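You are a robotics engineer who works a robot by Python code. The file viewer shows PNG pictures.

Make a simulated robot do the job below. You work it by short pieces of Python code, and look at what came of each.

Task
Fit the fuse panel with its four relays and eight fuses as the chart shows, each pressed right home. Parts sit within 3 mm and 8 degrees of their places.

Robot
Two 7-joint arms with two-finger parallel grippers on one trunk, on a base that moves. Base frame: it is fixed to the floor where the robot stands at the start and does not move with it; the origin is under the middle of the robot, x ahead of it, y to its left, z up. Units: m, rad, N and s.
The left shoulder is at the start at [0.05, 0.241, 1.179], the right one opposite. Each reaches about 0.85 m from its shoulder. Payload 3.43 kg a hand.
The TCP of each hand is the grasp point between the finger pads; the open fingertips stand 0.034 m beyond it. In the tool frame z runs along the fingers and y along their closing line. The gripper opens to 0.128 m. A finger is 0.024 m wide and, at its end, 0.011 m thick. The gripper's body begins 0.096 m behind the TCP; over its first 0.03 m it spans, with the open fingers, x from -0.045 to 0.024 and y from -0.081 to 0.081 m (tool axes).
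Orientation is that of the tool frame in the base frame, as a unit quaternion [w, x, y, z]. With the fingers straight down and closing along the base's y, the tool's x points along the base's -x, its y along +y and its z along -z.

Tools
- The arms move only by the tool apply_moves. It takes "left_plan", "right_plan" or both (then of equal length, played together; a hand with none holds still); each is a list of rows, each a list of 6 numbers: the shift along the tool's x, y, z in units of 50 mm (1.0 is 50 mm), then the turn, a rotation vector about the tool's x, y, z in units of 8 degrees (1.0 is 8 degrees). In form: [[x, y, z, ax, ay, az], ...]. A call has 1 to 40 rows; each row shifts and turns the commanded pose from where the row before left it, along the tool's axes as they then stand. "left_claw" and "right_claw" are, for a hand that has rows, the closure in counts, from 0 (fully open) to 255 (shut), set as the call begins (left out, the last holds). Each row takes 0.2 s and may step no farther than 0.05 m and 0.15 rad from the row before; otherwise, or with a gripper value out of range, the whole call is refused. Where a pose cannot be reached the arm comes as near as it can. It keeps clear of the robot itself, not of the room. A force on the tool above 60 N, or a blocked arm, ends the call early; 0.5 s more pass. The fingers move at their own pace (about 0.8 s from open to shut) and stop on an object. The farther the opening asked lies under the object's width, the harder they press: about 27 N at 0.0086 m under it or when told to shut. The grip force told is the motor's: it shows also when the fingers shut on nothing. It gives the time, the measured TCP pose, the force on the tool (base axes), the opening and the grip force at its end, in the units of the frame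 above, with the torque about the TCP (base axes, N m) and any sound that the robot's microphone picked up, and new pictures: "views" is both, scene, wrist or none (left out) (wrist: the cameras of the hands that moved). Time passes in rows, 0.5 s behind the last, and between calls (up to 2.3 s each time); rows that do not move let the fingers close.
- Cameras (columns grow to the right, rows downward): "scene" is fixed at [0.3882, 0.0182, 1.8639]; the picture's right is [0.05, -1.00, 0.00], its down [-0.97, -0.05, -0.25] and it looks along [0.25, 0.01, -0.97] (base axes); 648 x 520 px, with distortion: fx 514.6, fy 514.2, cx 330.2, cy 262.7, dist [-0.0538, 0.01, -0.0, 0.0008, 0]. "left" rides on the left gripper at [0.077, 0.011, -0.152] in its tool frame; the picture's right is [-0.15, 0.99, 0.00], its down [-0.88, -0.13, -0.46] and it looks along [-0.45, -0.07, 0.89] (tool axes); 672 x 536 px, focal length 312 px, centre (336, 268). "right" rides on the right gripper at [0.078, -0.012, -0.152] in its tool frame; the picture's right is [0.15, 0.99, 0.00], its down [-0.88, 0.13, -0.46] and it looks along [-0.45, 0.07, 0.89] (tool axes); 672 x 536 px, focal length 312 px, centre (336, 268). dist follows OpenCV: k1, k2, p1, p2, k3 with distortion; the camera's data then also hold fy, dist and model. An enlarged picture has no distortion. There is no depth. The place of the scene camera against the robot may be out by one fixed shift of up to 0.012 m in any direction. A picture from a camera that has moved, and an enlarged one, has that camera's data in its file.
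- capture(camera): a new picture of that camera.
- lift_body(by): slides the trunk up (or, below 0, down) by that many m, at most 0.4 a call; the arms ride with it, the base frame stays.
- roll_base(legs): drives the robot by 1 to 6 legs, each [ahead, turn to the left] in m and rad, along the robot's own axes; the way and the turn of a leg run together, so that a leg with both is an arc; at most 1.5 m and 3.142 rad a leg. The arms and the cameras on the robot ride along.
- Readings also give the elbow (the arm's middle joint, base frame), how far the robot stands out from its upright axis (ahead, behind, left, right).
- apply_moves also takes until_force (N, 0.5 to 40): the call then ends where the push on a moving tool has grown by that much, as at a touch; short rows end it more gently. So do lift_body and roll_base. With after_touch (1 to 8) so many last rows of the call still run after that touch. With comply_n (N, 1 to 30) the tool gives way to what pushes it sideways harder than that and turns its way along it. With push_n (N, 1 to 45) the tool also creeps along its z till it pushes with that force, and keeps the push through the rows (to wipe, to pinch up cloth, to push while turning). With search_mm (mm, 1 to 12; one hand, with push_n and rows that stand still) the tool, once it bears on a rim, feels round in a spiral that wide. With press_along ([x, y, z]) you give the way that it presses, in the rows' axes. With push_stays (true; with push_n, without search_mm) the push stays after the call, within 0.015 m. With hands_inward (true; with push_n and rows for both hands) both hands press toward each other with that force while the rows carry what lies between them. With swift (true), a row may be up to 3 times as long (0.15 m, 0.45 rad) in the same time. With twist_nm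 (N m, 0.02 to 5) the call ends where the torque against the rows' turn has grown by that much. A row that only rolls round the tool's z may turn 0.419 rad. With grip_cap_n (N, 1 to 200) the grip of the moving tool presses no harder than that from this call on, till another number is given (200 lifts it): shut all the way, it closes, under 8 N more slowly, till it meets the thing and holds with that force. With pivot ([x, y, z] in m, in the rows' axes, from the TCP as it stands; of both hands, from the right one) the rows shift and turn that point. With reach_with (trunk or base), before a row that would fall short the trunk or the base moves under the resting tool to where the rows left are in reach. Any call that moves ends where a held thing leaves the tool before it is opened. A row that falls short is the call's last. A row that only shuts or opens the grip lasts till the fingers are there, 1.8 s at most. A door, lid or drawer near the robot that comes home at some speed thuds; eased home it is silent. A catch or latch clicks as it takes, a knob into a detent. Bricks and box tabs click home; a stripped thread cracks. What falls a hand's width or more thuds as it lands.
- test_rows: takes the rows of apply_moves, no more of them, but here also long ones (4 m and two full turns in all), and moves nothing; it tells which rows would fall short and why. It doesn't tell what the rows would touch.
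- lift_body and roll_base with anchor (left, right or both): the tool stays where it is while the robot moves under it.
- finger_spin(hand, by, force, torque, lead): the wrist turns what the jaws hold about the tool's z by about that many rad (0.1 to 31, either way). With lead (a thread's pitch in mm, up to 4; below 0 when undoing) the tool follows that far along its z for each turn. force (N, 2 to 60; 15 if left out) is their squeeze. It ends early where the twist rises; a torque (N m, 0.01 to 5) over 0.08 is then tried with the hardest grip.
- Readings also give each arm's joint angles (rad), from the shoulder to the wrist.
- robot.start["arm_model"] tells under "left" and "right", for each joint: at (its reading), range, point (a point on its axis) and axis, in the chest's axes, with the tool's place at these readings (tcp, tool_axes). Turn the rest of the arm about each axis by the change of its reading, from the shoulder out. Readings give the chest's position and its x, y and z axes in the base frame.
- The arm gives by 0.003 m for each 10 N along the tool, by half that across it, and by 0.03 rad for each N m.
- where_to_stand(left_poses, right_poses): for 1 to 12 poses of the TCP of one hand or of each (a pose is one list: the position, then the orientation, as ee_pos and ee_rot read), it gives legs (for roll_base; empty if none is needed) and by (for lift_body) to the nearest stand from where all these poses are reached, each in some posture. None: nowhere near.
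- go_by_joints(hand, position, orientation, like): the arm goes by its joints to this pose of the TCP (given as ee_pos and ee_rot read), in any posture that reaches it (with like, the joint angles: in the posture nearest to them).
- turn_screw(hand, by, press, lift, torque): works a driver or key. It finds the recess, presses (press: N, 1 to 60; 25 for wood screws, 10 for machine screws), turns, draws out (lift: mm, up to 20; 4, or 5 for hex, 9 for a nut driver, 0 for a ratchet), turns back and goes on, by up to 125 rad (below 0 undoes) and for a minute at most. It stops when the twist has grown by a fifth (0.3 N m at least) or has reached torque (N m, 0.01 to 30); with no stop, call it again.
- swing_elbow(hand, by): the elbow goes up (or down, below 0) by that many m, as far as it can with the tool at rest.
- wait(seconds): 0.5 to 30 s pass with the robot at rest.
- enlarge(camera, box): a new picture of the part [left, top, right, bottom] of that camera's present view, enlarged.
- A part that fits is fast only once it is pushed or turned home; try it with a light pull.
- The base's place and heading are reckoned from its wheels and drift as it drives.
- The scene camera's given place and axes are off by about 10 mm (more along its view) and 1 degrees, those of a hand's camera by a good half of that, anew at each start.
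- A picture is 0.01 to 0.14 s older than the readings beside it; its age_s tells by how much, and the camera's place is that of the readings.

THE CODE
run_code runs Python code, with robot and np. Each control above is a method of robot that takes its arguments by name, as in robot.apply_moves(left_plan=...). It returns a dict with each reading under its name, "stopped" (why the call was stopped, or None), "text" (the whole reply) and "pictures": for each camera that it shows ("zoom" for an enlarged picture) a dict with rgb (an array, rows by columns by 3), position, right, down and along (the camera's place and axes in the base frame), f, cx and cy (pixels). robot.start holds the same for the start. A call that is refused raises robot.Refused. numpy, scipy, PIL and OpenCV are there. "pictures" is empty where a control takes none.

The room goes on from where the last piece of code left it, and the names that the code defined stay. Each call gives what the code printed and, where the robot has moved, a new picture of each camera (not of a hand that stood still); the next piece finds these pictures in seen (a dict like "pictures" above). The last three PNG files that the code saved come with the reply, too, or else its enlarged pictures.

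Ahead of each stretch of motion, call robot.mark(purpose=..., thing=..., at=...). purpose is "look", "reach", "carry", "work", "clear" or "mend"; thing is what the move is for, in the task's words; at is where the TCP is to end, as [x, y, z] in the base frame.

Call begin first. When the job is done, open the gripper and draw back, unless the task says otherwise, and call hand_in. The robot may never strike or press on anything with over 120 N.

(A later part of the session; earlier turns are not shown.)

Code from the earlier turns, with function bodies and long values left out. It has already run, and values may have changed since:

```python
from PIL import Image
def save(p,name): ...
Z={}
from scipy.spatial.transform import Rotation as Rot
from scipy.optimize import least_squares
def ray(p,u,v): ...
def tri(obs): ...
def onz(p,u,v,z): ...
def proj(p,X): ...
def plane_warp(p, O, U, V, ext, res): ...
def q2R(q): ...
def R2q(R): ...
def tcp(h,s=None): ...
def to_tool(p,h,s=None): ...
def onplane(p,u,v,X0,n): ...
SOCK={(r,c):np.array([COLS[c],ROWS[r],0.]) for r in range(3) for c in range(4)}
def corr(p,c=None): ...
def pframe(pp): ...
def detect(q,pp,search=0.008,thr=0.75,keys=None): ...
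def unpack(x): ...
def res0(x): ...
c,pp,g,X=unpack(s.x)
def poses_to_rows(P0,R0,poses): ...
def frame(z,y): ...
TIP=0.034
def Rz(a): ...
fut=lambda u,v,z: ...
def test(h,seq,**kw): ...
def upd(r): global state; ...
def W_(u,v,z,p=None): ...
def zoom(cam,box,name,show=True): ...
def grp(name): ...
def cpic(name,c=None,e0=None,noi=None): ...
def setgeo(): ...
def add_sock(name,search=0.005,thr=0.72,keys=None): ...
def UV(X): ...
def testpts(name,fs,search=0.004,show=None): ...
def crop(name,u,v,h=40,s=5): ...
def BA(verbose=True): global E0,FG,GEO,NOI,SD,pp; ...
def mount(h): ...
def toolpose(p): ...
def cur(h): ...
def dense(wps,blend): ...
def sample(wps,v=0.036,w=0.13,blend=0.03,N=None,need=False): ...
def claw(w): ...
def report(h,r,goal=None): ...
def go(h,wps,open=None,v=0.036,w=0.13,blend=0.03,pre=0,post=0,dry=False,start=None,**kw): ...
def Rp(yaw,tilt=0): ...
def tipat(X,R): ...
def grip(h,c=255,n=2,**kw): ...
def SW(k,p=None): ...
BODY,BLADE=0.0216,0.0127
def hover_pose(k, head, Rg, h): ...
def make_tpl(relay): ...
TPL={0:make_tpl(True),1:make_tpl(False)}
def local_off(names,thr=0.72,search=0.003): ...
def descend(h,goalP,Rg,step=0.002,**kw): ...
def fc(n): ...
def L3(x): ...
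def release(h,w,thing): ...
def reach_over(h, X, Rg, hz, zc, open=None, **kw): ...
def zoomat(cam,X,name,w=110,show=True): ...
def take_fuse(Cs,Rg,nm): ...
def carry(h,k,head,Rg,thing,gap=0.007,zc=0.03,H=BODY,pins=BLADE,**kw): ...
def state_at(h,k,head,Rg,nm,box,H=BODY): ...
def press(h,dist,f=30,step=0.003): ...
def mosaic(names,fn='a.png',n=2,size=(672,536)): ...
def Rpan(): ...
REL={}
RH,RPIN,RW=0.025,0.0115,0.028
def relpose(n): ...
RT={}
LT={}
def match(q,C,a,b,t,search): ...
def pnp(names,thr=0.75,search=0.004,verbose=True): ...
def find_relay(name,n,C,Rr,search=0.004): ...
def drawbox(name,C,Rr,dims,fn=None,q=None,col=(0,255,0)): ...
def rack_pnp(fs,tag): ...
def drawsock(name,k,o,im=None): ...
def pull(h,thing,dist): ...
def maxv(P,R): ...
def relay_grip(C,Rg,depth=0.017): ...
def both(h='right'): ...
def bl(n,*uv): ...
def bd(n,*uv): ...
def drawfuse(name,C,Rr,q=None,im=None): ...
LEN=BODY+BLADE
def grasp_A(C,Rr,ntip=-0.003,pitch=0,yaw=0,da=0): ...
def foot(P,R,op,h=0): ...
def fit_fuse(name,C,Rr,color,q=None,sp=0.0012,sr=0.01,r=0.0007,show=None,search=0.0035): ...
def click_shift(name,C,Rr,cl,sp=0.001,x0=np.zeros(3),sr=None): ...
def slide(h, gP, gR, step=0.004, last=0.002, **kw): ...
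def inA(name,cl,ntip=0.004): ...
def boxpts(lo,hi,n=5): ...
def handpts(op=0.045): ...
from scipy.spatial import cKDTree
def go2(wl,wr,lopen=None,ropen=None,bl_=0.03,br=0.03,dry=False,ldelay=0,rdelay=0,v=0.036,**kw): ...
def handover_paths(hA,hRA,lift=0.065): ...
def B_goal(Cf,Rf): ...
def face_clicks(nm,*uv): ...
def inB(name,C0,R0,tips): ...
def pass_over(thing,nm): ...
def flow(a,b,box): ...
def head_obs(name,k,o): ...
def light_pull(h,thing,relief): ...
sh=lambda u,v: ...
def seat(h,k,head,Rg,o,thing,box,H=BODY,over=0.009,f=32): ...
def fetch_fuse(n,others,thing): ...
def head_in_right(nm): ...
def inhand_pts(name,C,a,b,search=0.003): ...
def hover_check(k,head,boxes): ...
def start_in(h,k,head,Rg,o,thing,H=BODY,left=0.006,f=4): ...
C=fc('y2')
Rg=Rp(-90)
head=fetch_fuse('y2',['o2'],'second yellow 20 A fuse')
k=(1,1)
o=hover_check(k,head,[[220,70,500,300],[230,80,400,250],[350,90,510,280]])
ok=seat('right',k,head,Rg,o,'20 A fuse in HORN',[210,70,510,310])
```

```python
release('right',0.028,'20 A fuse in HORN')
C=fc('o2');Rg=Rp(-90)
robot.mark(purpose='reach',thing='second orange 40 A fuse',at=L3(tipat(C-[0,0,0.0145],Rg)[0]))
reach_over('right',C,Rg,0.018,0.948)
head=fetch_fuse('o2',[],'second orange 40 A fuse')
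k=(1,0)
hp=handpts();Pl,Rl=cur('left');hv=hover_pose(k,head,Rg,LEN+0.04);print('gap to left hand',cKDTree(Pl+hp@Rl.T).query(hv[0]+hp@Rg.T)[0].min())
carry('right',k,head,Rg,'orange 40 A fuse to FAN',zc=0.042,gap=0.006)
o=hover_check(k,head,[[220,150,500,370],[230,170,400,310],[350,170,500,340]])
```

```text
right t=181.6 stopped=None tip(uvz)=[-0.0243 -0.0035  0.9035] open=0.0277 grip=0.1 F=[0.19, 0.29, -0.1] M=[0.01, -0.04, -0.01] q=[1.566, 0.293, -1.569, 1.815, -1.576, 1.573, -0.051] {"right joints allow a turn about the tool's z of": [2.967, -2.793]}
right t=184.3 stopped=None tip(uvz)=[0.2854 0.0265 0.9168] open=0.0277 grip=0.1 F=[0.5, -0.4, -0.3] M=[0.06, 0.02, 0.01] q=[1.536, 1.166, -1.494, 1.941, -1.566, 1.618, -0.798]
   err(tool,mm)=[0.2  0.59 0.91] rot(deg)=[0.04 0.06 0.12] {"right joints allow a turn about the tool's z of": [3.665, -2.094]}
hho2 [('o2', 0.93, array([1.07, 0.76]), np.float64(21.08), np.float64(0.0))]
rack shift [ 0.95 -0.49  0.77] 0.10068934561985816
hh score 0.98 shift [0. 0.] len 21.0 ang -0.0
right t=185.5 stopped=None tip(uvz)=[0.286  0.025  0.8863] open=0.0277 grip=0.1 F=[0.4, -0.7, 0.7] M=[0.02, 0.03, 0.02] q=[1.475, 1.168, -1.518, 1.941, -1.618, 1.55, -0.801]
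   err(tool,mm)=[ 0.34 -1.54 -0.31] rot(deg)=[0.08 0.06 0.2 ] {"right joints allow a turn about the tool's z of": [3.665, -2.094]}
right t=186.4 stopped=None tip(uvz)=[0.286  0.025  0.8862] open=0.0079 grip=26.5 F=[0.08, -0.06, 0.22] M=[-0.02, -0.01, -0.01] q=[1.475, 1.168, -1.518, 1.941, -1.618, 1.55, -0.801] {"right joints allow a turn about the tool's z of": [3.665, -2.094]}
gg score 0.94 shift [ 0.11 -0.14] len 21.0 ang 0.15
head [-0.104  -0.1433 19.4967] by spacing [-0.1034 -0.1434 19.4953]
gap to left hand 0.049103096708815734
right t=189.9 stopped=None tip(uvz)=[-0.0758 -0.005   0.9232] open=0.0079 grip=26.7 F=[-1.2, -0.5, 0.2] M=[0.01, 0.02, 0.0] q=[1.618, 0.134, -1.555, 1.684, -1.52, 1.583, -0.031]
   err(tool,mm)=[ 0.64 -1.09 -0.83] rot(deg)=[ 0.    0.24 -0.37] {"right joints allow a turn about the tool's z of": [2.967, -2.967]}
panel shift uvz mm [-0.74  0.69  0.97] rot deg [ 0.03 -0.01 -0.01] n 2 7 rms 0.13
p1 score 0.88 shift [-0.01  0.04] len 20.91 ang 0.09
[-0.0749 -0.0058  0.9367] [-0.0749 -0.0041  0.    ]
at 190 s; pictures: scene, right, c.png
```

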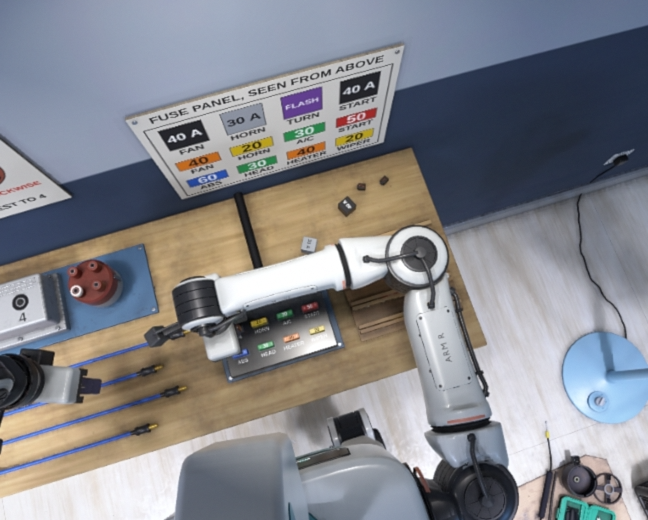

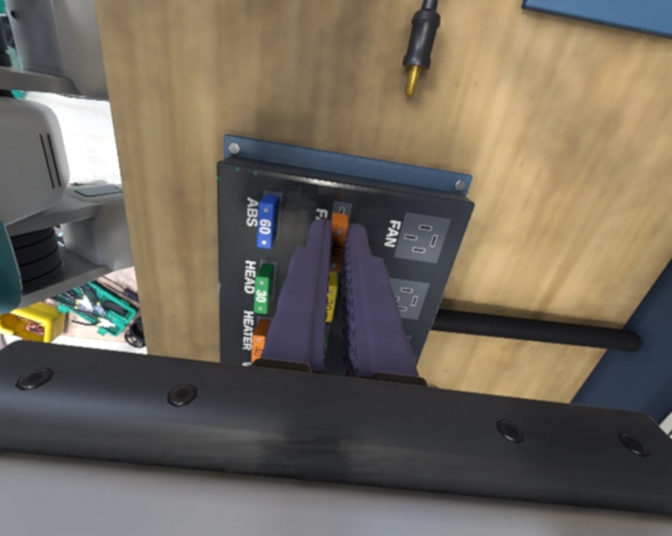

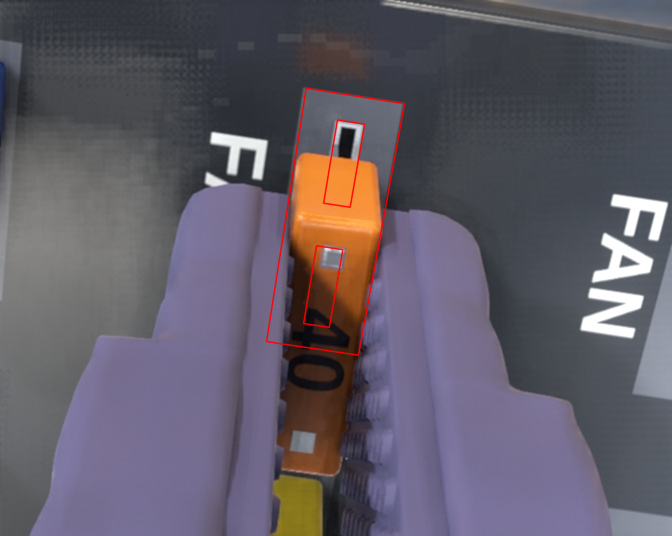

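```python
ok=seat('right',k,head,Rg,o,'40 A fuse in FAN',[210,160,500,380]);print(ok)
zoom('right',[285,185,395,283],'p6')
for n in('k1','grey'): print(n,REL[n][:3],np.degrees(REL[n][3]))
```

```text
right t=191.0 stopped=None tip(uvz)=[-0.0757 -0.0035  0.9142] open=0.0079 grip=27.2 F=[0.2, 0.7, 3.5] M=[-0.02, 0.02, -0.01] q=[1.606, 0.131, -1.569, 1.679, -1.538, 1.573, -0.026] {"right joints allow a turn about the tool's z of": [2.967, -2.967]}
panel shift uvz mm [-0.75  0.75  0.77] rot deg [ 0.06 -0.02 -0.03] n 1 4 rms 0.13
head minus home (u,v,z) mm [ 0.03 -0.36  9.83]
NOT ENTERED
False
k1 [0.2078 0.1778 0.8963] 113.86213270037216
grey [0.1099 0.1209 0.8962] -119.04992399072044
at 191 s; pictures: scene, right, p6.png
```

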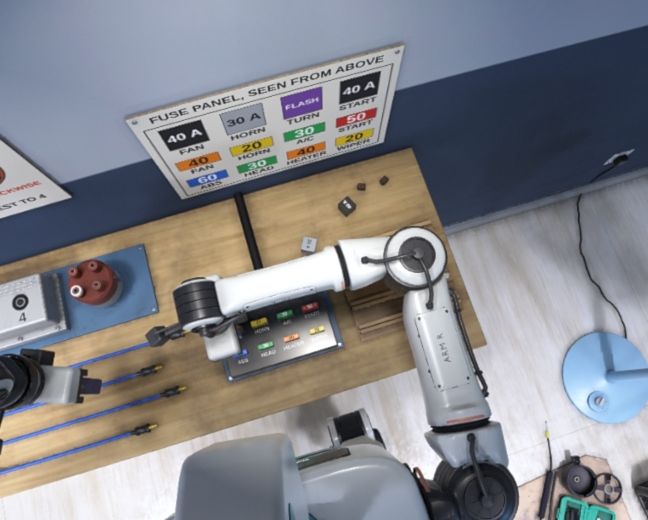

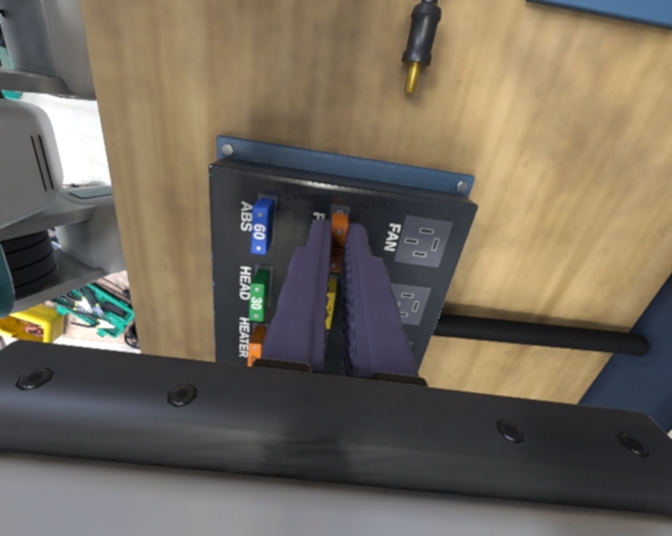

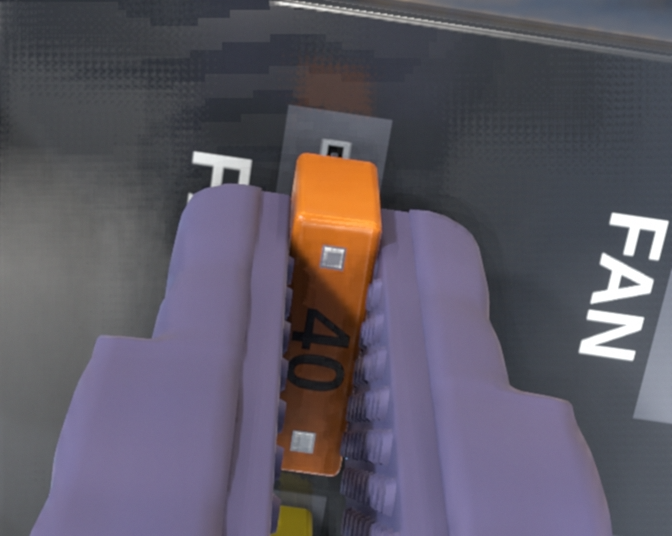

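```python
box=[210,160,500,380]
r=press('right',0.007+0.0095,f=32);X1=state_at('right',k,head,Rg,'s2',box)
if r.get('heard')=='snap' and not r['stopped']:
    r=light_pull('right','40 A fuse in FAN',0.0095+X1[2]+0.0002);X2=state_at('right',k,head,Rg,'s3',box)
zoom('right',[285,185,395,283],'p6')
C,Rr=relpose('k1');yawK=np.degrees(REL['k1'][3])-180;RgK=Rp(yawK)
print(yawK,'max v',maxv(*tipat(C,RgK)),maxv(*tipat(C,Rp(yawK,-10))))
```

```text
right t=192.5 stopped=None tip(uvz)=[-0.0768 -0.0042  0.9035] open=0.0079 grip=26.9 F=[0.2, -1.3, 19.7] M=[-0.07, 0.03, -0.01] q=[1.59, 0.131, -1.583, 1.681, -1.559, 1.557, -0.024] {"right joints allow a turn about the tool's z of": [2.967, -2.967], 'heard': 'snap'}
panel shift uvz mm [-1.42 -0.05 -0.53] rot deg [-0.04  0.02  0.07] n 1 4 rms 0.14
head minus home (u,v,z) mm [-0.37 -0.3   0.33]
after relief -2.74
right t=193.8 stopped=None tip(uvz)=[-0.0754 -0.004   0.9046] open=0.0079 grip=27.0 F=[-2.51, -0.34, -2.74] M=[0.08, 0.15, 0.0] q=[1.59, 0.131, -1.581, 1.676, -1.55, 1.56, -0.03] {"right joints allow a turn about the tool's z of": [2.967, -2.967]}
panel shift uvz mm [0.02 0.09 0.6 ] rot deg [ 0.01 -0.02 -0.01] n 1 4 rms 0.13
head minus home (u,v,z) mm [-0.41 -0.19  0.37]
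-66.13786729962784 max v 0.2701039332984542 0.2606952404189737
at 194 s; pictures: scene, right, p6.png
```

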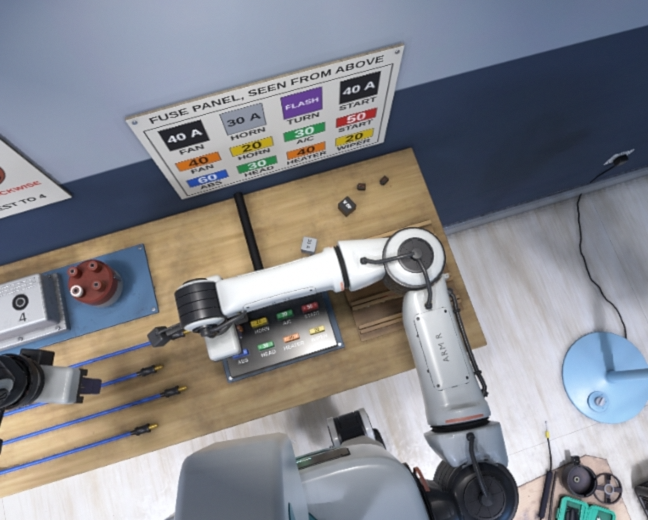

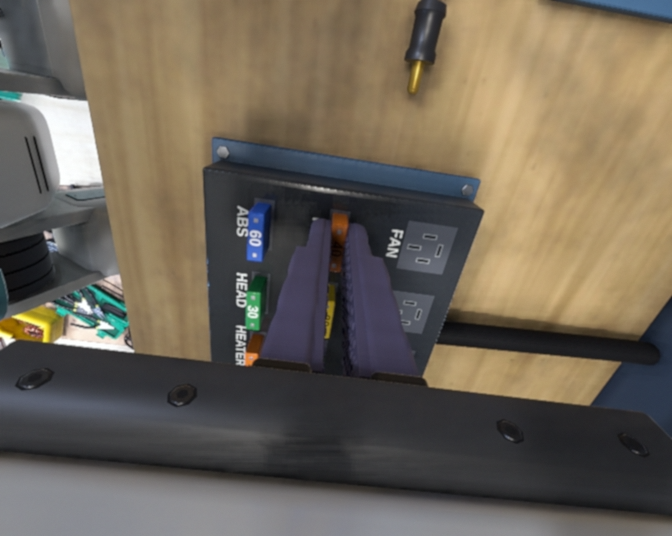

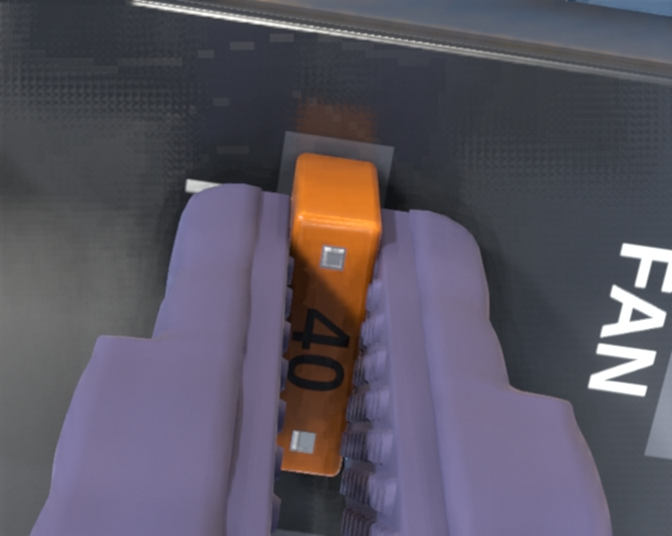

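```python
C,Rr=relpose('k1');Rg=Rp(yawK,-12)
Tg=relay_grip(C,Rg);hov=Tg-Rg[:,2]*0.038
P,R=cur('right');tip=P+R[:,2]*TIP
w=[tipat(np.r_[tip[:2],0.95],R),tipat(np.r_[(hov-Rg[:,2]*0.03)[:2],0.95],Rg),tipat(hov,Rg)]
print('max v',max(maxv(*s_) for s_ in sample([(P,R)]+w+[tipat(Tg,Rg)])))
Rfin=Rp(-180,-12);fin=tipat(SW((0,0))+[0,0,0.008],Rfin)
seq=w+[tipat(Tg,Rg),tipat(Tg+[0,0,0.07],Rg),tipat(SW((0,0))+[0,0,0.06],Rfin),fin]
print(robot.test_rows(right_plan=poses_to_rows(P,R,seq))['text'])
release('right',0.03,'40 A fuse in FAN')
robot.mark(purpose='reach',thing='loose 40 A relay',at=L3(tipat(Tg,Rg)[0]))
r=go('right',w,blend=0.02,open=0.044)
Pm0,R0,Pc0=both()
zoomat('right',C,'h3',w=130,show=False);Cs,Rs=find_relay('h3','k1',C+[0,0,(Pc0-Pm0)[2]],Rr);drawbox('h3',Cs,Rs,(RW,RW,RH),'c.png');
```

```text
max v 0.25945998141898863
every row is in reach
right t=194.6 stopped=None tip(uvz)=[-0.0749 -0.003   0.9041] open=0.0299 grip=0.0 F=[-1.16, -0.32, -1.73] M=[0.01, -0.06, 0.04] q=[1.593, 0.129, -1.581, 1.679, -1.555, 1.562, -0.026] {"right joints allow a turn about the tool's z of": [2.967, -2.967]}
right t=197.7 stopped=None tip(uvz)=[0.2015 0.1756 0.9172] open=0.0442 grip=0.0 F=[-0.7, -0.8, 0.7] M=[0.0, 0.02, 0.03] q=[1.625, 0.562, -1.648, 1.368, -1.707, 1.616, -1.187]
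   err(tool,mm)=[ 0.24  0.68 -0.81] rot(deg)=[0.34 0.11 0.08] {"right joints allow a turn about the tool's z of": [4.189, -1.745]}
relay k1 score 1.0 dang 0.0 shift mm [0.9  0.76 0.  ]
at 198 s; pictures: scene, right, c.png
```

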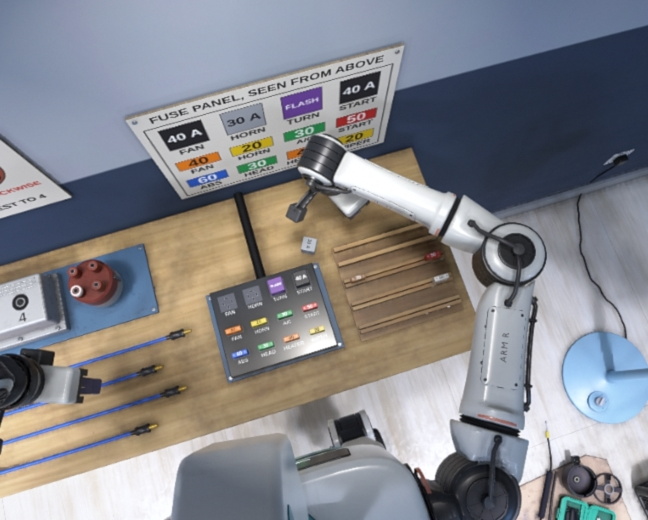

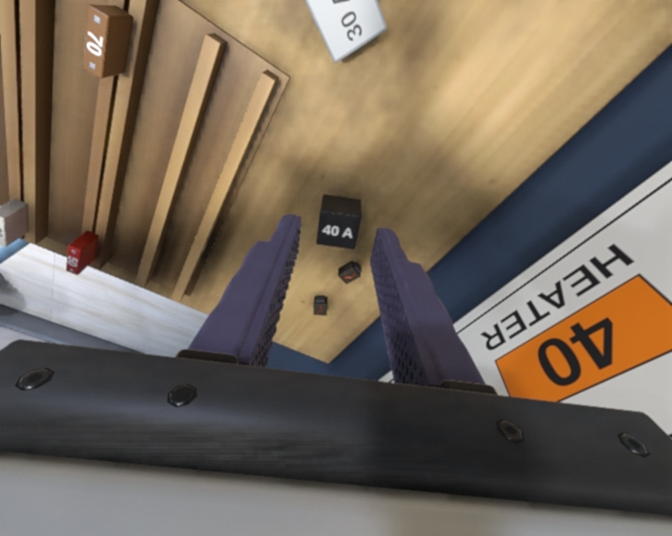

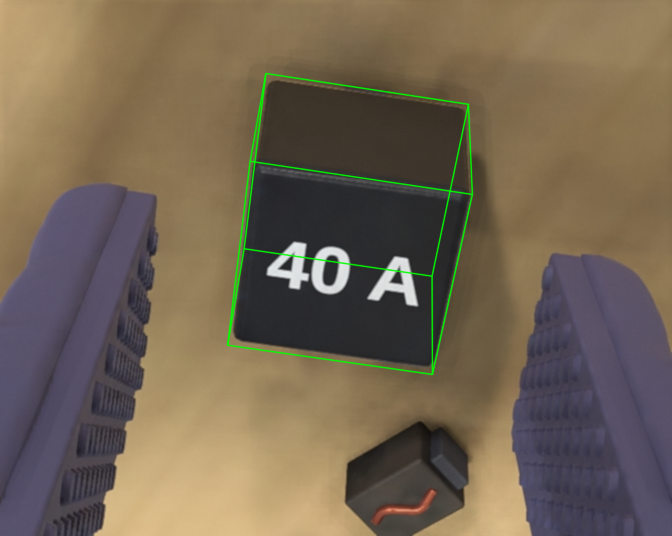

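```python
def take_relay(n,C,Rr,Cs,Rg):
    Tg=relay_grip(Cs,Rg);g=tipat(Tg,Rg)
    go('right',[tipat(Tg-Rg[:,2]*0.025,Rg),g],v=0.02,blend=0.005)
    Pm1,R1,Pc1=both();r=grip('right');assert 0.026<r['right_opening']<0.029
    Pm2,R2,Pc2=both();Pt=np.mean([g[0]+(Pm0-Pc0),Pm1,Pm2],0)
    zoom('right',[275,185,405,289],'g3',False);Cn,Rn_=find_relay('g3',n,C+(Pc2-Pt),Rr);P,R=cur('right');head=R.T@(Cn-P);hR=R.T@Rn_;print('head',head,'hover-based',R.T@(Cs-g[0]))
    drawbox('g3',Cn,Rn_,(RW,RW,RH),'a.png');return head,hR
def carry_relay(n,k,head,hR,thing):
    Rg=Rpan()@hR.T;P,R=cur('right')
    hv=hover_pose(k,head,Rg,RH+RPIN+0.006);top=hv[0][2]-0.006+0.044
    w=[(P-R[:,2]*(top-P[2])/-R[2,2],R),(np.r_[hv[0][:2],top],Rg),hv]
    mv=max(maxv(*s_) for s_ in sample([(P,R)]+w));print('max v',mv);assert mv<0.262
    robot.mark(purpose='carry',thing=thing,at=L3(hover_pose(k,head,Rg,RH)[0]))
    go('right',w,blend=[0.02,0.014]);return Rg
head,hR=take_relay('k1',C,Rr,Cs,Rg)
k=(0,0)
Rg=carry_relay('k1',k,head,hR,'40 A relay to FAN')
zoom('right',[275,180,405,289],'p2',False)
zoom('right',[300,150,600,400],'p2b');zoom('right',[290,170,470,340],'p2c',False);o=pnp(['p2b','p2c'])
P,R=cur('right');Cn,Rn_=find_relay('p2','k1',P+R@head,R@hR);print(UV(Cn-o),SOCK[k])
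im=drawbox('p2',Cn,Rn_,(RW,RW,RH));Image.fromarray(drawsock('p2',k,o,im)).save('b.png')
```

```text
right t=198.8 stopped=None tip(uvz)=[0.2087 0.1809 0.8796] open=0.0442 grip=0.0 F=[-1.6, -0.6, -0.9] M=[-0.02, 0.0, 0.01] q=[1.564, 0.569, -1.672, 1.354, -1.754, 1.541, -1.199]
   err(tool,mm)=[-0.06  1.21  0.34] rot(deg)=[-0.07 -0.24 -0.28] {"right joints allow a turn about the tool's z of": [4.189, -1.745]}
right t=199.8 stopped=None tip(uvz)=[0.2084 0.181  0.8797] open=0.0269 grip=27.1 F=[-0.23, -0.03, 0.21] M=[-0.01, -0.04, -0.01] q=[1.564, 0.569, -1.672, 1.354, -1.754, 1.541, -1.199] {"right joints allow a turn about the tool's z of": [4.189, -1.745]}
relay k1 score 0.98 dang 0.5 shift mm [0.66 0.98 0.  ]
head [-0.0011 -0.0003  0.0169] hover-based [-0.0018 -0.      0.017 ]
max v 0.2599593194878826
right t=204.4 stopped=None tip(uvz)=[-0.073   0.05    0.9245] open=0.0269 grip=27.1 F=[0.9, 0.7, 0.1] M=[-0.01, 0.02, 0.01] q=[1.625, 0.037, -1.628, 1.203, -1.304, 1.62, 1.168]
   err(tool,mm)=[-1.88  1.74 -2.05] rot(deg)=[0.26 0.07 0.21] {"right joints allow a turn about the tool's z of": [1.92, -4.189]}
panel shift uvz mm [ 1.2  -1.06 -2.12] rot deg [ 0.02 -0.02  0.  ] n 2 2 rms 0.11
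relay k1 score 0.89 dang 0.0 shift mm [ 0.06  0.   -0.  ]
[-0.0744  0.0536  0.9436] [-0.0749  0.0539  0.    ]
at 204 s; pictures: scene, right, a.png, p2b.png, b.png
```

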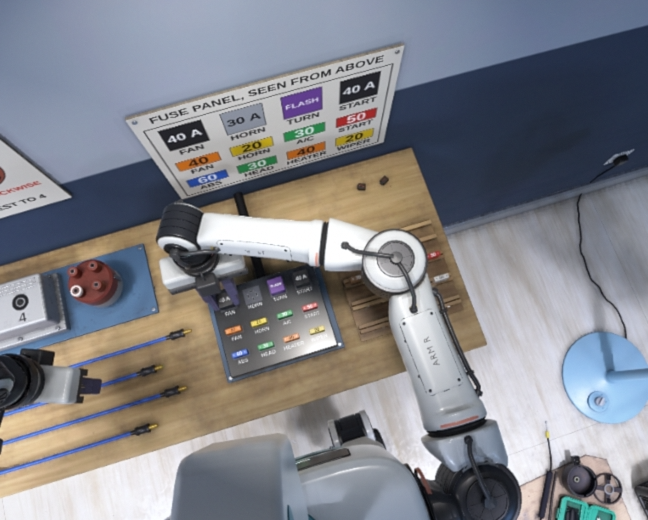

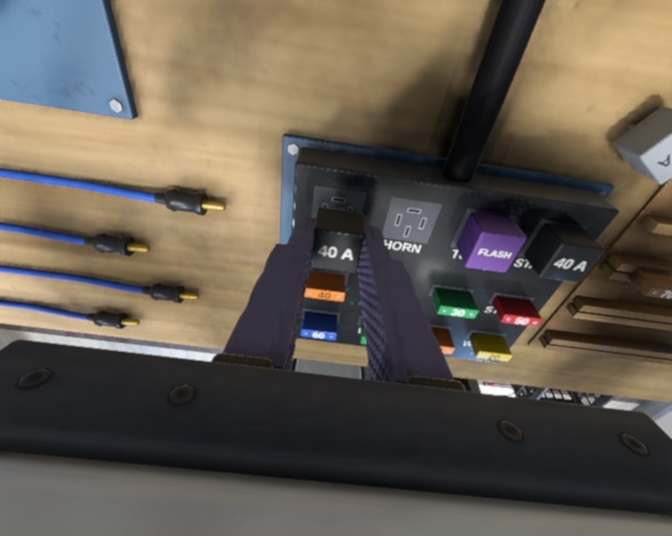

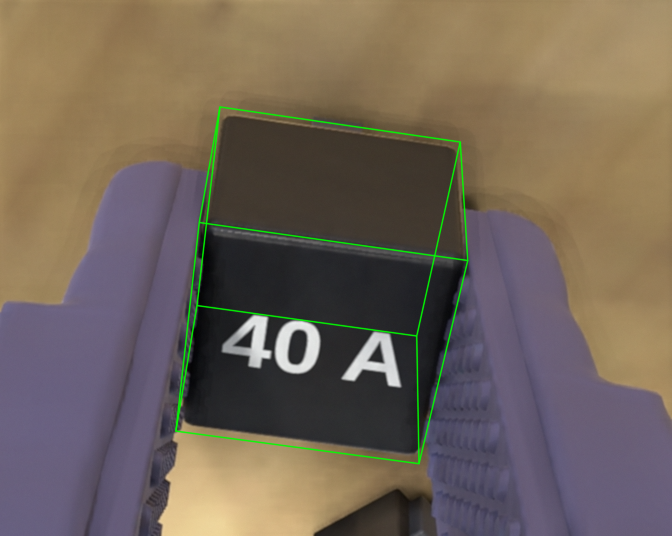

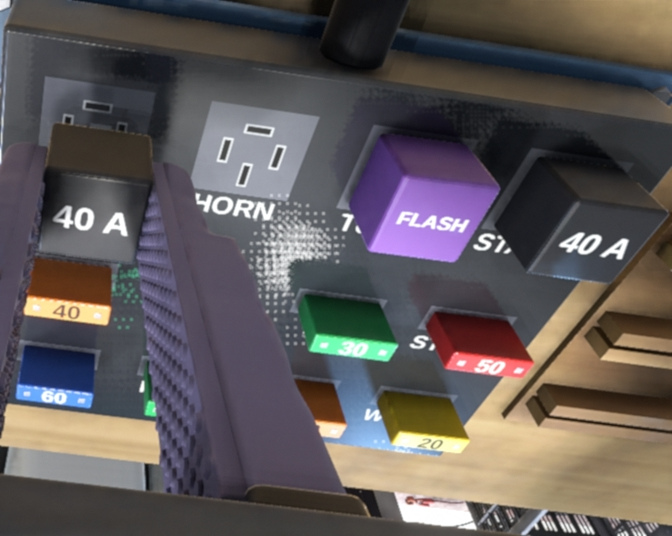

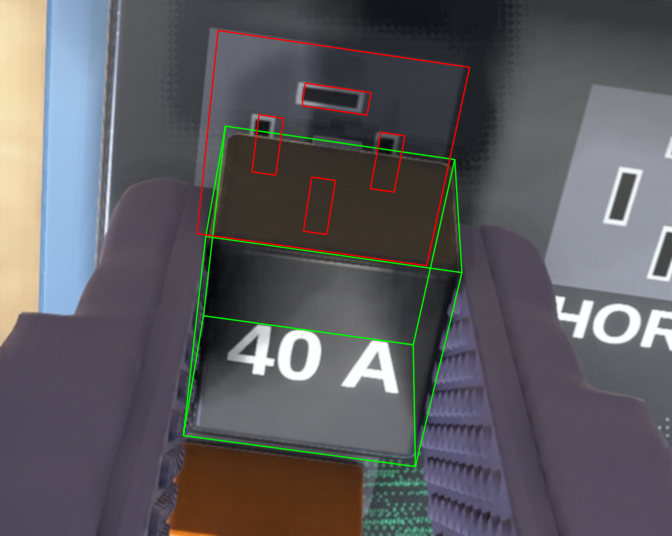

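```python
def pnp(names,thr=0.75,search=0.004,verbose=True,extra=True):
    ob=[];O,U,V=pframe(pp);ns=0;t0,hu,hv=TPL[0]
    for n in names:
        q=corr(Z[n]);d=detect(q,pp,search=search,thr=thr);ns+=len(d);ob+=[(q,SW(k),o[0],0.3) for k,o in d.items()]
        for k_,(t,dv) in LT.items():
            C=SW(k_)+dv*V;m=match(q,C,U,V,t,search)
            if m and m[0]>0.82: ob.append((q,C,proj(q,C+m[1]*U+m[2]*V)[0],0.5))
        for k_ in PART:
            if k_ in d: continue
            for t,cu,cv in((t0[:115],0,hv-0.00575),(t0[:,:130],-hu+0.0065,0)):
                C=SW(k_)+cu*U+cv*V;m=match(q,C,U,V,t,search)
                if m and m[0]>0.8: ob.append((q,C,proj(q,C+m[1]*U+m[2]*V)[0],0.5));ns+=1
        for n_,k_ in INST.items():
            C=SW(k_)+[0,0,RH];m=match(q,C,U,V,RT[n_][100:220,35:285].astype(np.float32).mean(2),search)
            if m and m[0]>0.85: ob.append((q,C,proj(q,C+m[1]*U+m[2]*V)[0],0.0005*q['f']/0.2))
    P,R=toolpose(Z[names[0]]);c0=P+R[:,2]*0.055
    def f(x):
        Rx=Rot.from_rotvec(x[3:]).as_matrix()
        return np.r_[np.concatenate([(proj(q,c0+Rx@(X-c0)+x[:3])[0]-uv)/sg for q,X,uv,sg in ob]),x[:3]/0.0012,x[3:]/0.002]
    s=least_squares(f,np.zeros(6),x_scale=0.001,loss='soft_l1')
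    if verbose: print('panel shift uvz mm',(np.array([s.x[:3]@U,s.x[:3]@V,s.x[2]])*1e3).round(2),'rot deg',np.degrees(s.x[3:]).round(2),'n',ns,len(ob)-ns,'rms/sigma',round(float(np.sqrt((s.fun[:-6]**2).mean())),2))
    return s.x[:3]
PART=[(0,0)];INST={'k2':(0,3),'fl':(0,2)}
zoom('right',[370,180,480,268],'p2d',False)
o=pnp(['p2','p2b','p2c','p2d']);print(UV(Cn-o),SOCK[k])
im=drawbox('p2',Cn,Rn_,(RW,RW,RH));Image.fromarray(drawsock('p2',k,o,im)).save('b.png')
zoom('left',[135,290,245,378],'lv',False);ol=pnp(['lv']);q=corr(Z['lv'])
im=drawbox('lv',Cn-o+ol,Rn_,(RW,RW,RH));Image.fromarray(drawsock('lv',k,ol,im)).save('a.png')
```

```text
panel shift uvz mm [ 0.92 -0.58 -1.2 ] rot deg [-0.   -0.09  0.03] n 3 5 rms/sigma 0.9
[-0.0741  0.0531  0.9426] [-0.0749  0.0539  0.    ]
panel shift uvz mm [-0.28 -1.23 -0.15] rot deg [ 0.   -0.   -0.06] n 0 3 rms/sigma 0.13
at 204 s; pictures: b.png, a.png
```

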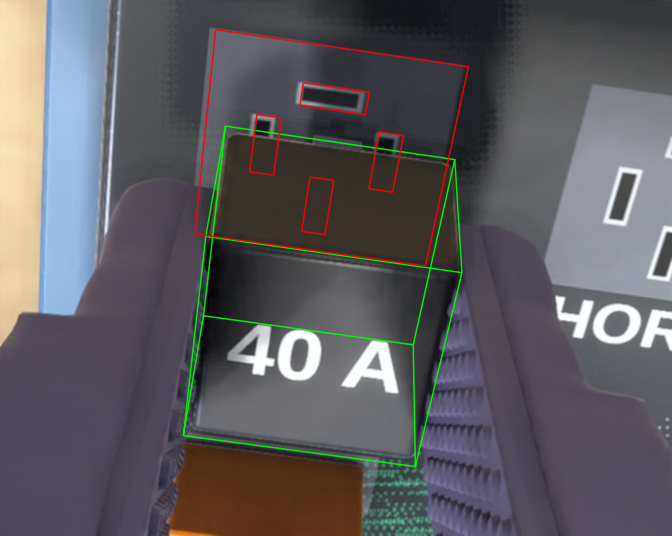

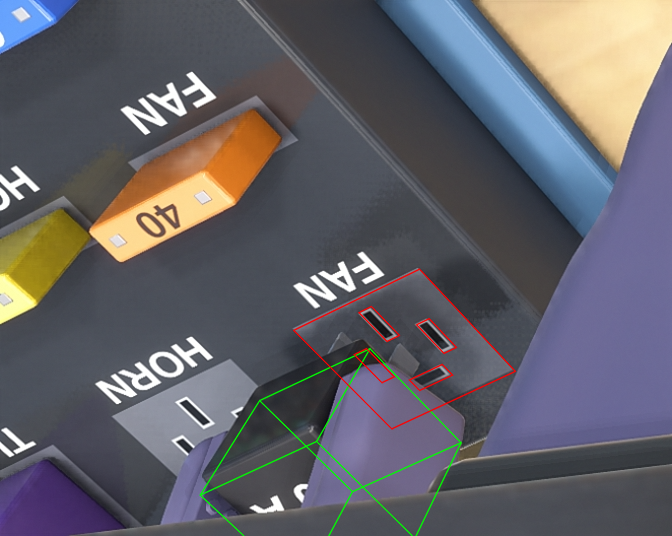

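```python
zoom('right',[305,180,375,236],'p2e');zoom('left',[160,325,230,381],'lv2');zoom('scene',[205,275,255,315],'sc2')
t0,hu,hv=TPL[0];O,U,V=pframe(pp)
print(match(corr(Z['p2']),SW((0,0))+(hv-0.00575)*V,U,V,t0[:115],0.004),match(corr(Z['p2']),SW((0,0))+(hv-0.0065)*V,U,V,t0[40:110,70:290],0.004))
```

```text
(0.5119672417640686, np.float64(0.00022087150961160647), np.float64(0.0001372019827365874)) (0.6921639442443848, np.float64(0.00029037988781929064), np.float64(-0.0008901632986962798))
at 204 s; pictures: p2e.png, lv2.png, sc2.png
```

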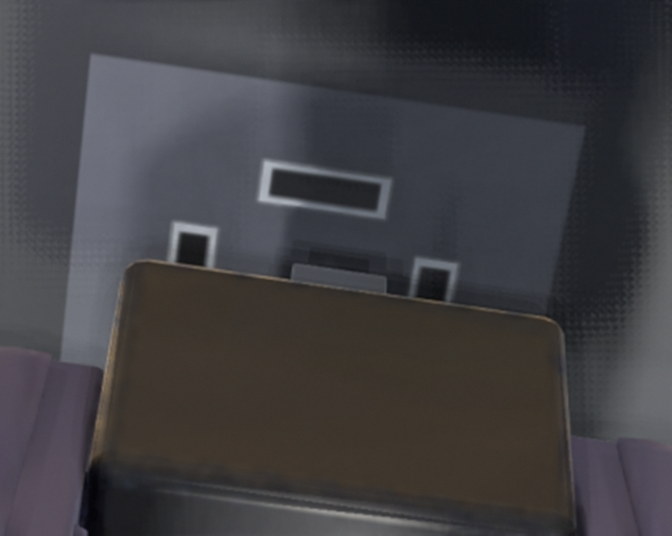

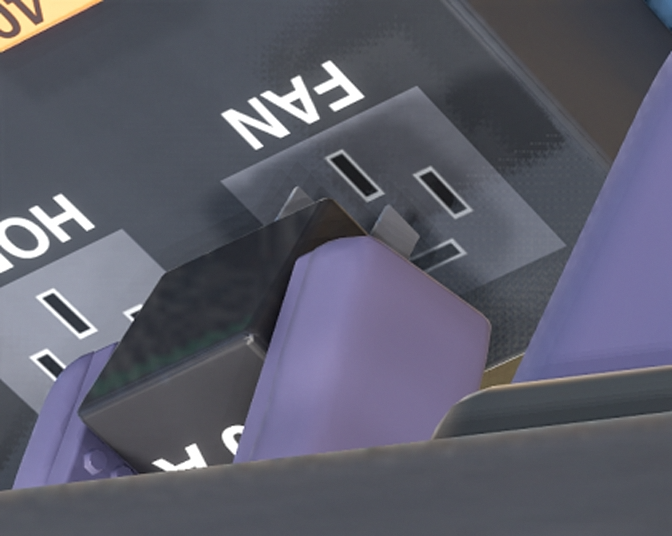

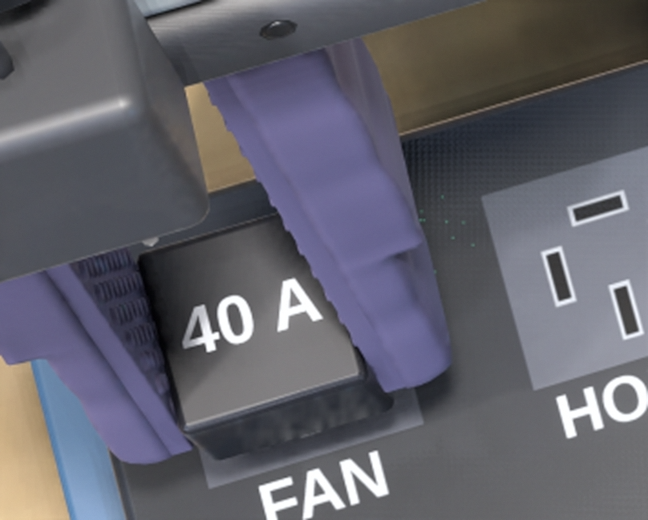

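```python
s_=50/48;qe=corr(Z['p2e']);S0=SW((0,0));S1=SW((0,1))
cl=[((-0.016,0.015),(91,53)),((0.016,0.015),(585,126)),((-0.00425,0.0096),(262,158)),((0.00425,0.0096),(393,177)),((0.00425,0.0064),(386,220)),((-0.00425,0.0064),(257,201)),((-0.0096,0.00425),(172,220)),((-0.0064,0.00425),(219,227)),((0.0064,0.00425),(414,256)),((0.0096,0.00425),(460,263))]
qd=corr(Z['p2d']);dH=detect(qd,pp,search=0.004,thr=0.7)[(0,1)][0]
qs=corr(Z['sc2']);osx=match(qs,S0+LT[(0,0)][1]*V,U,V,LT[(0,0)][0],0.003);print('scene label offset',osx)
Csn,_=find_relay('sc2','k1',Cn-o,Rn_);uvs=proj(qs,Csn)[0];q2=corr(Z['p2']);uv2=proj(q2,Cn)[0]
ql=corr(Z['lv2']);dl=pnp(['lv','lv2'])
def f(x):
    oo,X=x[:3],x[3:]
    r_=[(proj(qe,S0+oo+s_*(a*U+b*V))[0]-uv)/1.5 for (a,b),uv in cl]
    r_+=[(proj(qd,S1+oo)[0]-dH)/0.7,(proj(qs,X)[0]-uvs)/1.5,(proj(q2,X+oo)[0]-uv2)/1.0,oo/0.0012,(X+oo-Cn)/0.001]
    return np.concatenate(r_)
s=least_squares(f,np.r_[o,Cn-o],x_scale=0.001);o2,X2=s.x[:3],s.x[3:]
print('shift',Rpan().T@o2*1e3,'relay',UV(X2),'res',s.fun.round(1))
P,R=cur('right');print('head',R.T@(X2+o2-P),head)
im=drawbox('lv2',X2+dl,Rn_,(RW,RW,RH));Image.fromarray(drawsock('lv2',k,dl,im)).save('a.png')
im=drawbox('p2e',X2+o2,Rn_,(RW,RW,RH));Image.fromarray(drawsock('p2e',k,o2,im)).save('b.png')
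```

```text
scene label offset None
relay k1 score 0.86 dang -0.5 shift mm [-1.58 -1.91 -0.01]
panel shift uvz mm [-0.32 -1.23 -0.1 ] rot deg [ 0.   -0.   -0.06] n 0 4 rms/sigma 0.12
shift [0.2068 0.6224 0.963 ] relay [-0.0734  0.0516  0.94  ] res [-0.9  0.1  2.1  0.2  0.5 -0.2 -0.1 -0.2 -0.5  0.7 -0.3  0.9 -0.3  0.2  0.6  0.2 -1.  -0.7  0.3 -0.7 -0.6 -0.4 -0.6  0.1  0.3  0.   0.5  0.   0.8
 -0.3 -0.2 -0.4]
head [-0.0013 -0.0002  0.0173] [-0.0011 -0.0003  0.0169]
at 204 s; pictures: a.png, b.png
```

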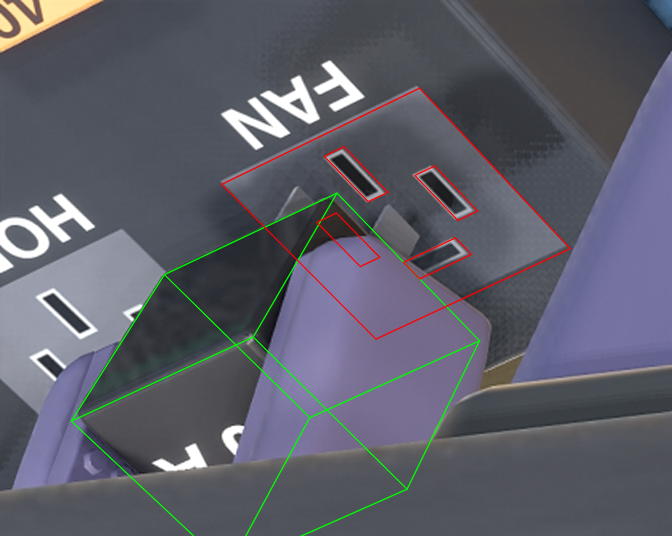

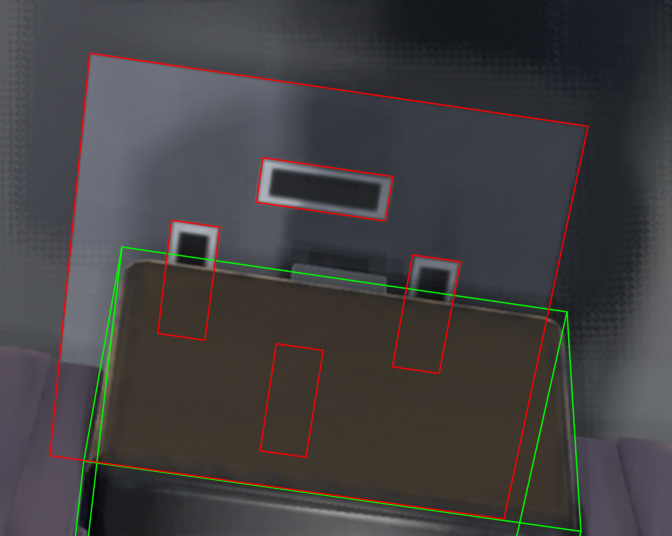

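```python
head=R.T@(X2+o2-P)
def depth_at(k,head,nm,box,keys):
    zoom('right',box,nm,False);q=corr(Z[nm]);P,R=cur('right');Hd=P+R@head;O,U,V=pframe(pp)
    ob=[(SW(a),b[0]) for a,b in detect(q,pp,search=0.004,thr=0.7,keys=keys).items()]
    for k_,(t,dv) in LT.items():
        C_=SW(k_)+dv*V;m=match(q,C_,U,V,t,0.004)
        if m and m[0]>0.85: ob.append((C_,proj(q,C_+m[1]*U+m[2]*V)[0]))
    f=lambda x:np.r_[np.concatenate([proj(q,X+x)[0]-uv for X,uv in ob])/0.7,(Hd-x-SW(k))[:2]/0.0004,x/0.002]
    s=least_squares(f,np.zeros(3),x_scale=0.001);X=UV(Hd-s.x)-np.r_[SOCK[k][:2],pp[2]+RH];print('head minus home mm',(X*1e3).round(2),'n',len(ob));return X
box=[360,170,490,274]
r=start_in('right',k,head,Rg,o2,'press the 40 A relay home in FAN',H=RH,left=0.007)
X=depth_at(k,head,'s1',box,[(0,1)])
if X[2]<0.0102:
    slack=0 if r['stopped'] else max(0,X[2]-0.007)
    r=press('right',X[2]+0.0115-slack,f=35);X1=depth_at(k,head,'s2',box,[(0,1)])
    if r.get('heard')=='snap' and not r['stopped']:
        r=light_pull('right','40 A relay in FAN',0.0115+X1[2]);X2=depth_at(k,head,'s3',box,[(0,1)])
zoom('right',[275,180,405,289],'p3');zoom('left',[160,325,230,381],'lv3');
```

```text
right t=205.6 stopped=None tip(uvz)=[-0.075   0.0526  0.9143] open=0.0269 grip=27.2 F=[-0.7, 0.5, 2.3] M=[0.02, 0.06, -0.04] q=[1.609, 0.019, -1.639, 1.169, -1.311, 1.614, 1.15] {"right joints allow a turn about the tool's z of": [1.92, -4.014]}
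head minus home mm [0.  0.1 8.5] n 1
right t=207.3 stopped=None tip(uvz)=[-0.0763  0.0531  0.9061] open=0.0269 grip=27.1 F=[-1.6, -3.6, 25.6] M=[-0.15, 0.08, 0.02] q=[1.593, 0.014, -1.648, 1.161, -1.323, 1.602, 1.143] {"right joints allow a turn about the tool's z of": [1.92, -4.014], 'heard': 'snap'}
head minus home mm [-0.15  0.09 -0.24] n 1
after relief 2.43
right t=211.2 stopped=stopped in row 10 (right hand): the force on the tool changed by as much as was asked; the commanded pose now lies on the row's line, as far along as the tool got tip(uvz)=[-0.0762  0.0531  0.9061] open=0.0269 grip=27.6 F=[-1.3, 0.3, -0.1] M=[0.06, 0.01, 0.02] q=[1.595, 0.019, -1.648, 1.173, -1.323, 1.6, 1.15] {"right joints allow a turn about the tool's z of": [1.92, -4.014], 'stopped in row 10 (right hand)': "the force on the tool changed by as much as was asked; the commanded pose now lies on the row's line, as far along as the tool got"}
head minus home mm [-0.14  0.09 -0.22] n 1
at 211 s; pictures: scene, right, p3.png, lv3.png
```

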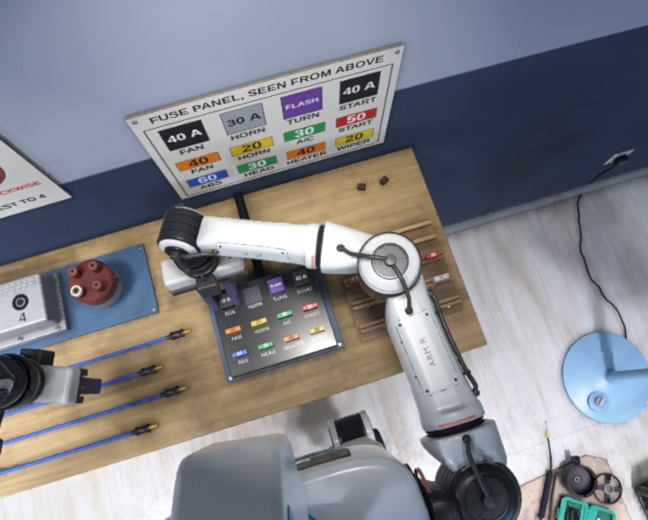

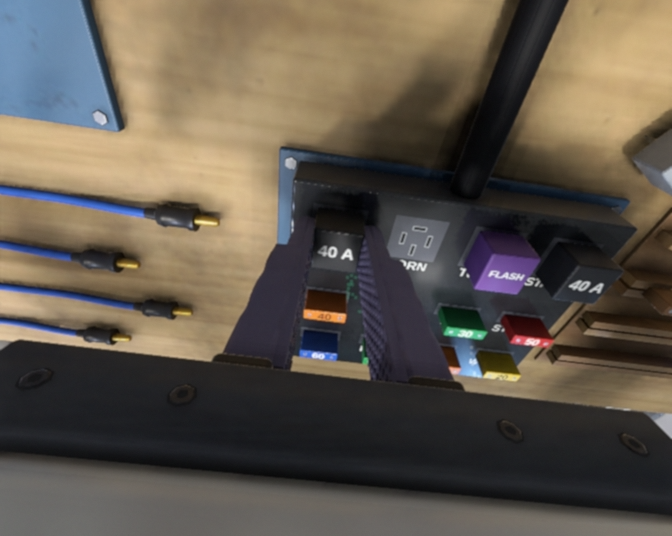

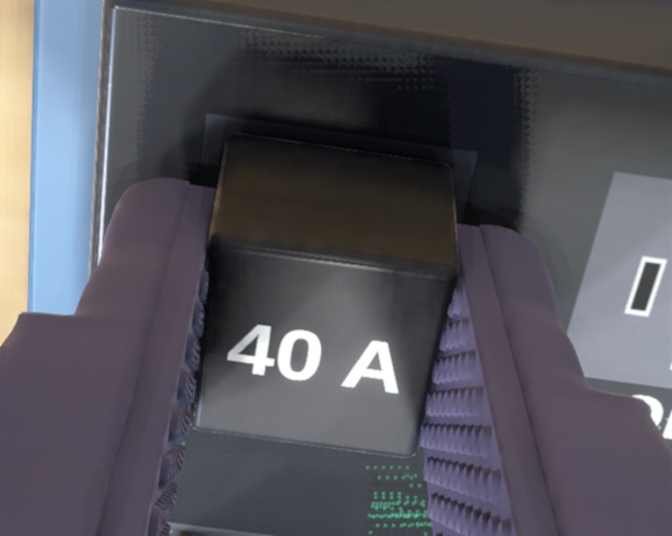

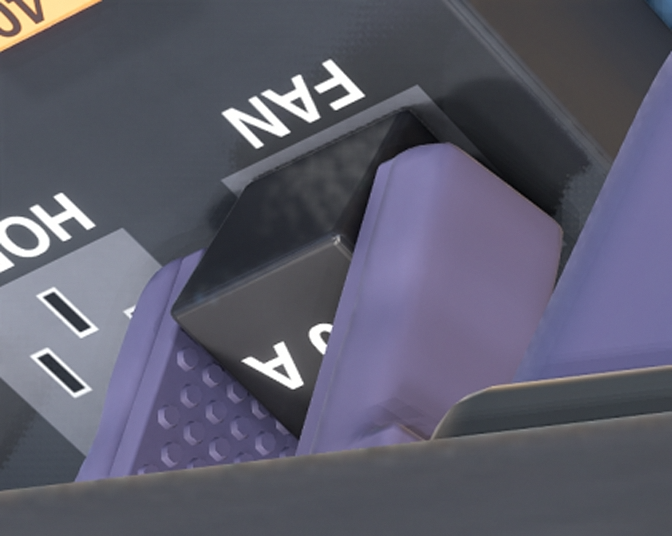

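```python
C,Rr=relpose('grey');yawG=np.degrees(REL['grey'][3])-90;Rg=Rp(yawG)
Tg=relay_grip(C,Rg);hov=Tg+[0,0,0.036]
P,R=cur('right');tip=P+R[:,2]*TIP
w=[tipat(tip-R[:,2]*0.046,R),tipat(np.r_[hov[:2],0.95],Rg),tipat(hov,Rg)]
mv=max(maxv(*s_) for s_ in sample([(P,R)]+w+[tipat(Tg,Rg)]));print('max v',mv);assert mv<0.25
Rfin=Rp(-90);seq=w+[tipat(Tg,Rg),tipat(Tg+[0,0,0.07],Rg),tipat(SW((0,1))+[0,0,0.06],Rfin),tipat(SW((0,1))+[0,0,0.008],Rfin)]
t_=robot.test_rows(right_plan=poses_to_rows(P,R,seq))['text'];print(t_);assert t_.startswith('every')
release('right',0.044,'40 A relay in FAN')
robot.mark(purpose='reach',thing='grey 30 A relay',at=L3(tipat(Tg,Rg)[0]))
r=go('right',w,blend=0.018)
Pm0,R0,Pc0=both()
zoomat('right',C,'h3',w=130,show=False);Cs,Rs=find_relay('h3','grey',C+[0,0,(Pc0-Pm0)[2]],Rr);drawbox('h3',Cs,Rs,(RW,RW,RH),'c.png');
```

```text
max v 0.229652071544997
every row is in reach
right t=212.0 stopped=None tip(uvz)=[-0.0749  0.0534  0.9054] open=0.0439 grip=0.0 F=[-0.47, -0.23, -0.04] M=[0.01, 0.03, -0.02] q=[1.595, 0.017, -1.648, 1.168, -1.323, 1.6, 1.147] {"right joints allow a turn about the tool's z of": [1.92, -4.014]}
right t=214.4 stopped=None tip(uvz)=[0.1105 0.1216 0.9159] open=0.0439 grip=0.1 F=[0.3, -0.4, 0.4] M=[0.03, 0.0, -0.04] q=[1.669, 0.539, -1.695, 1.515, -1.482, 1.501, 1.466]
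   err(tool,mm)=[ 0.91  0.26 -0.7 ] rot(deg)=[ 0.12  0.05 -0.26] {"right joints allow a turn about the tool's z of": [1.571, -4.363]}
relay grey score 0.96 dang 0.0 shift mm [1.47 0.75 0.  ]
at 214 s; pictures: scene, right, c.png
```

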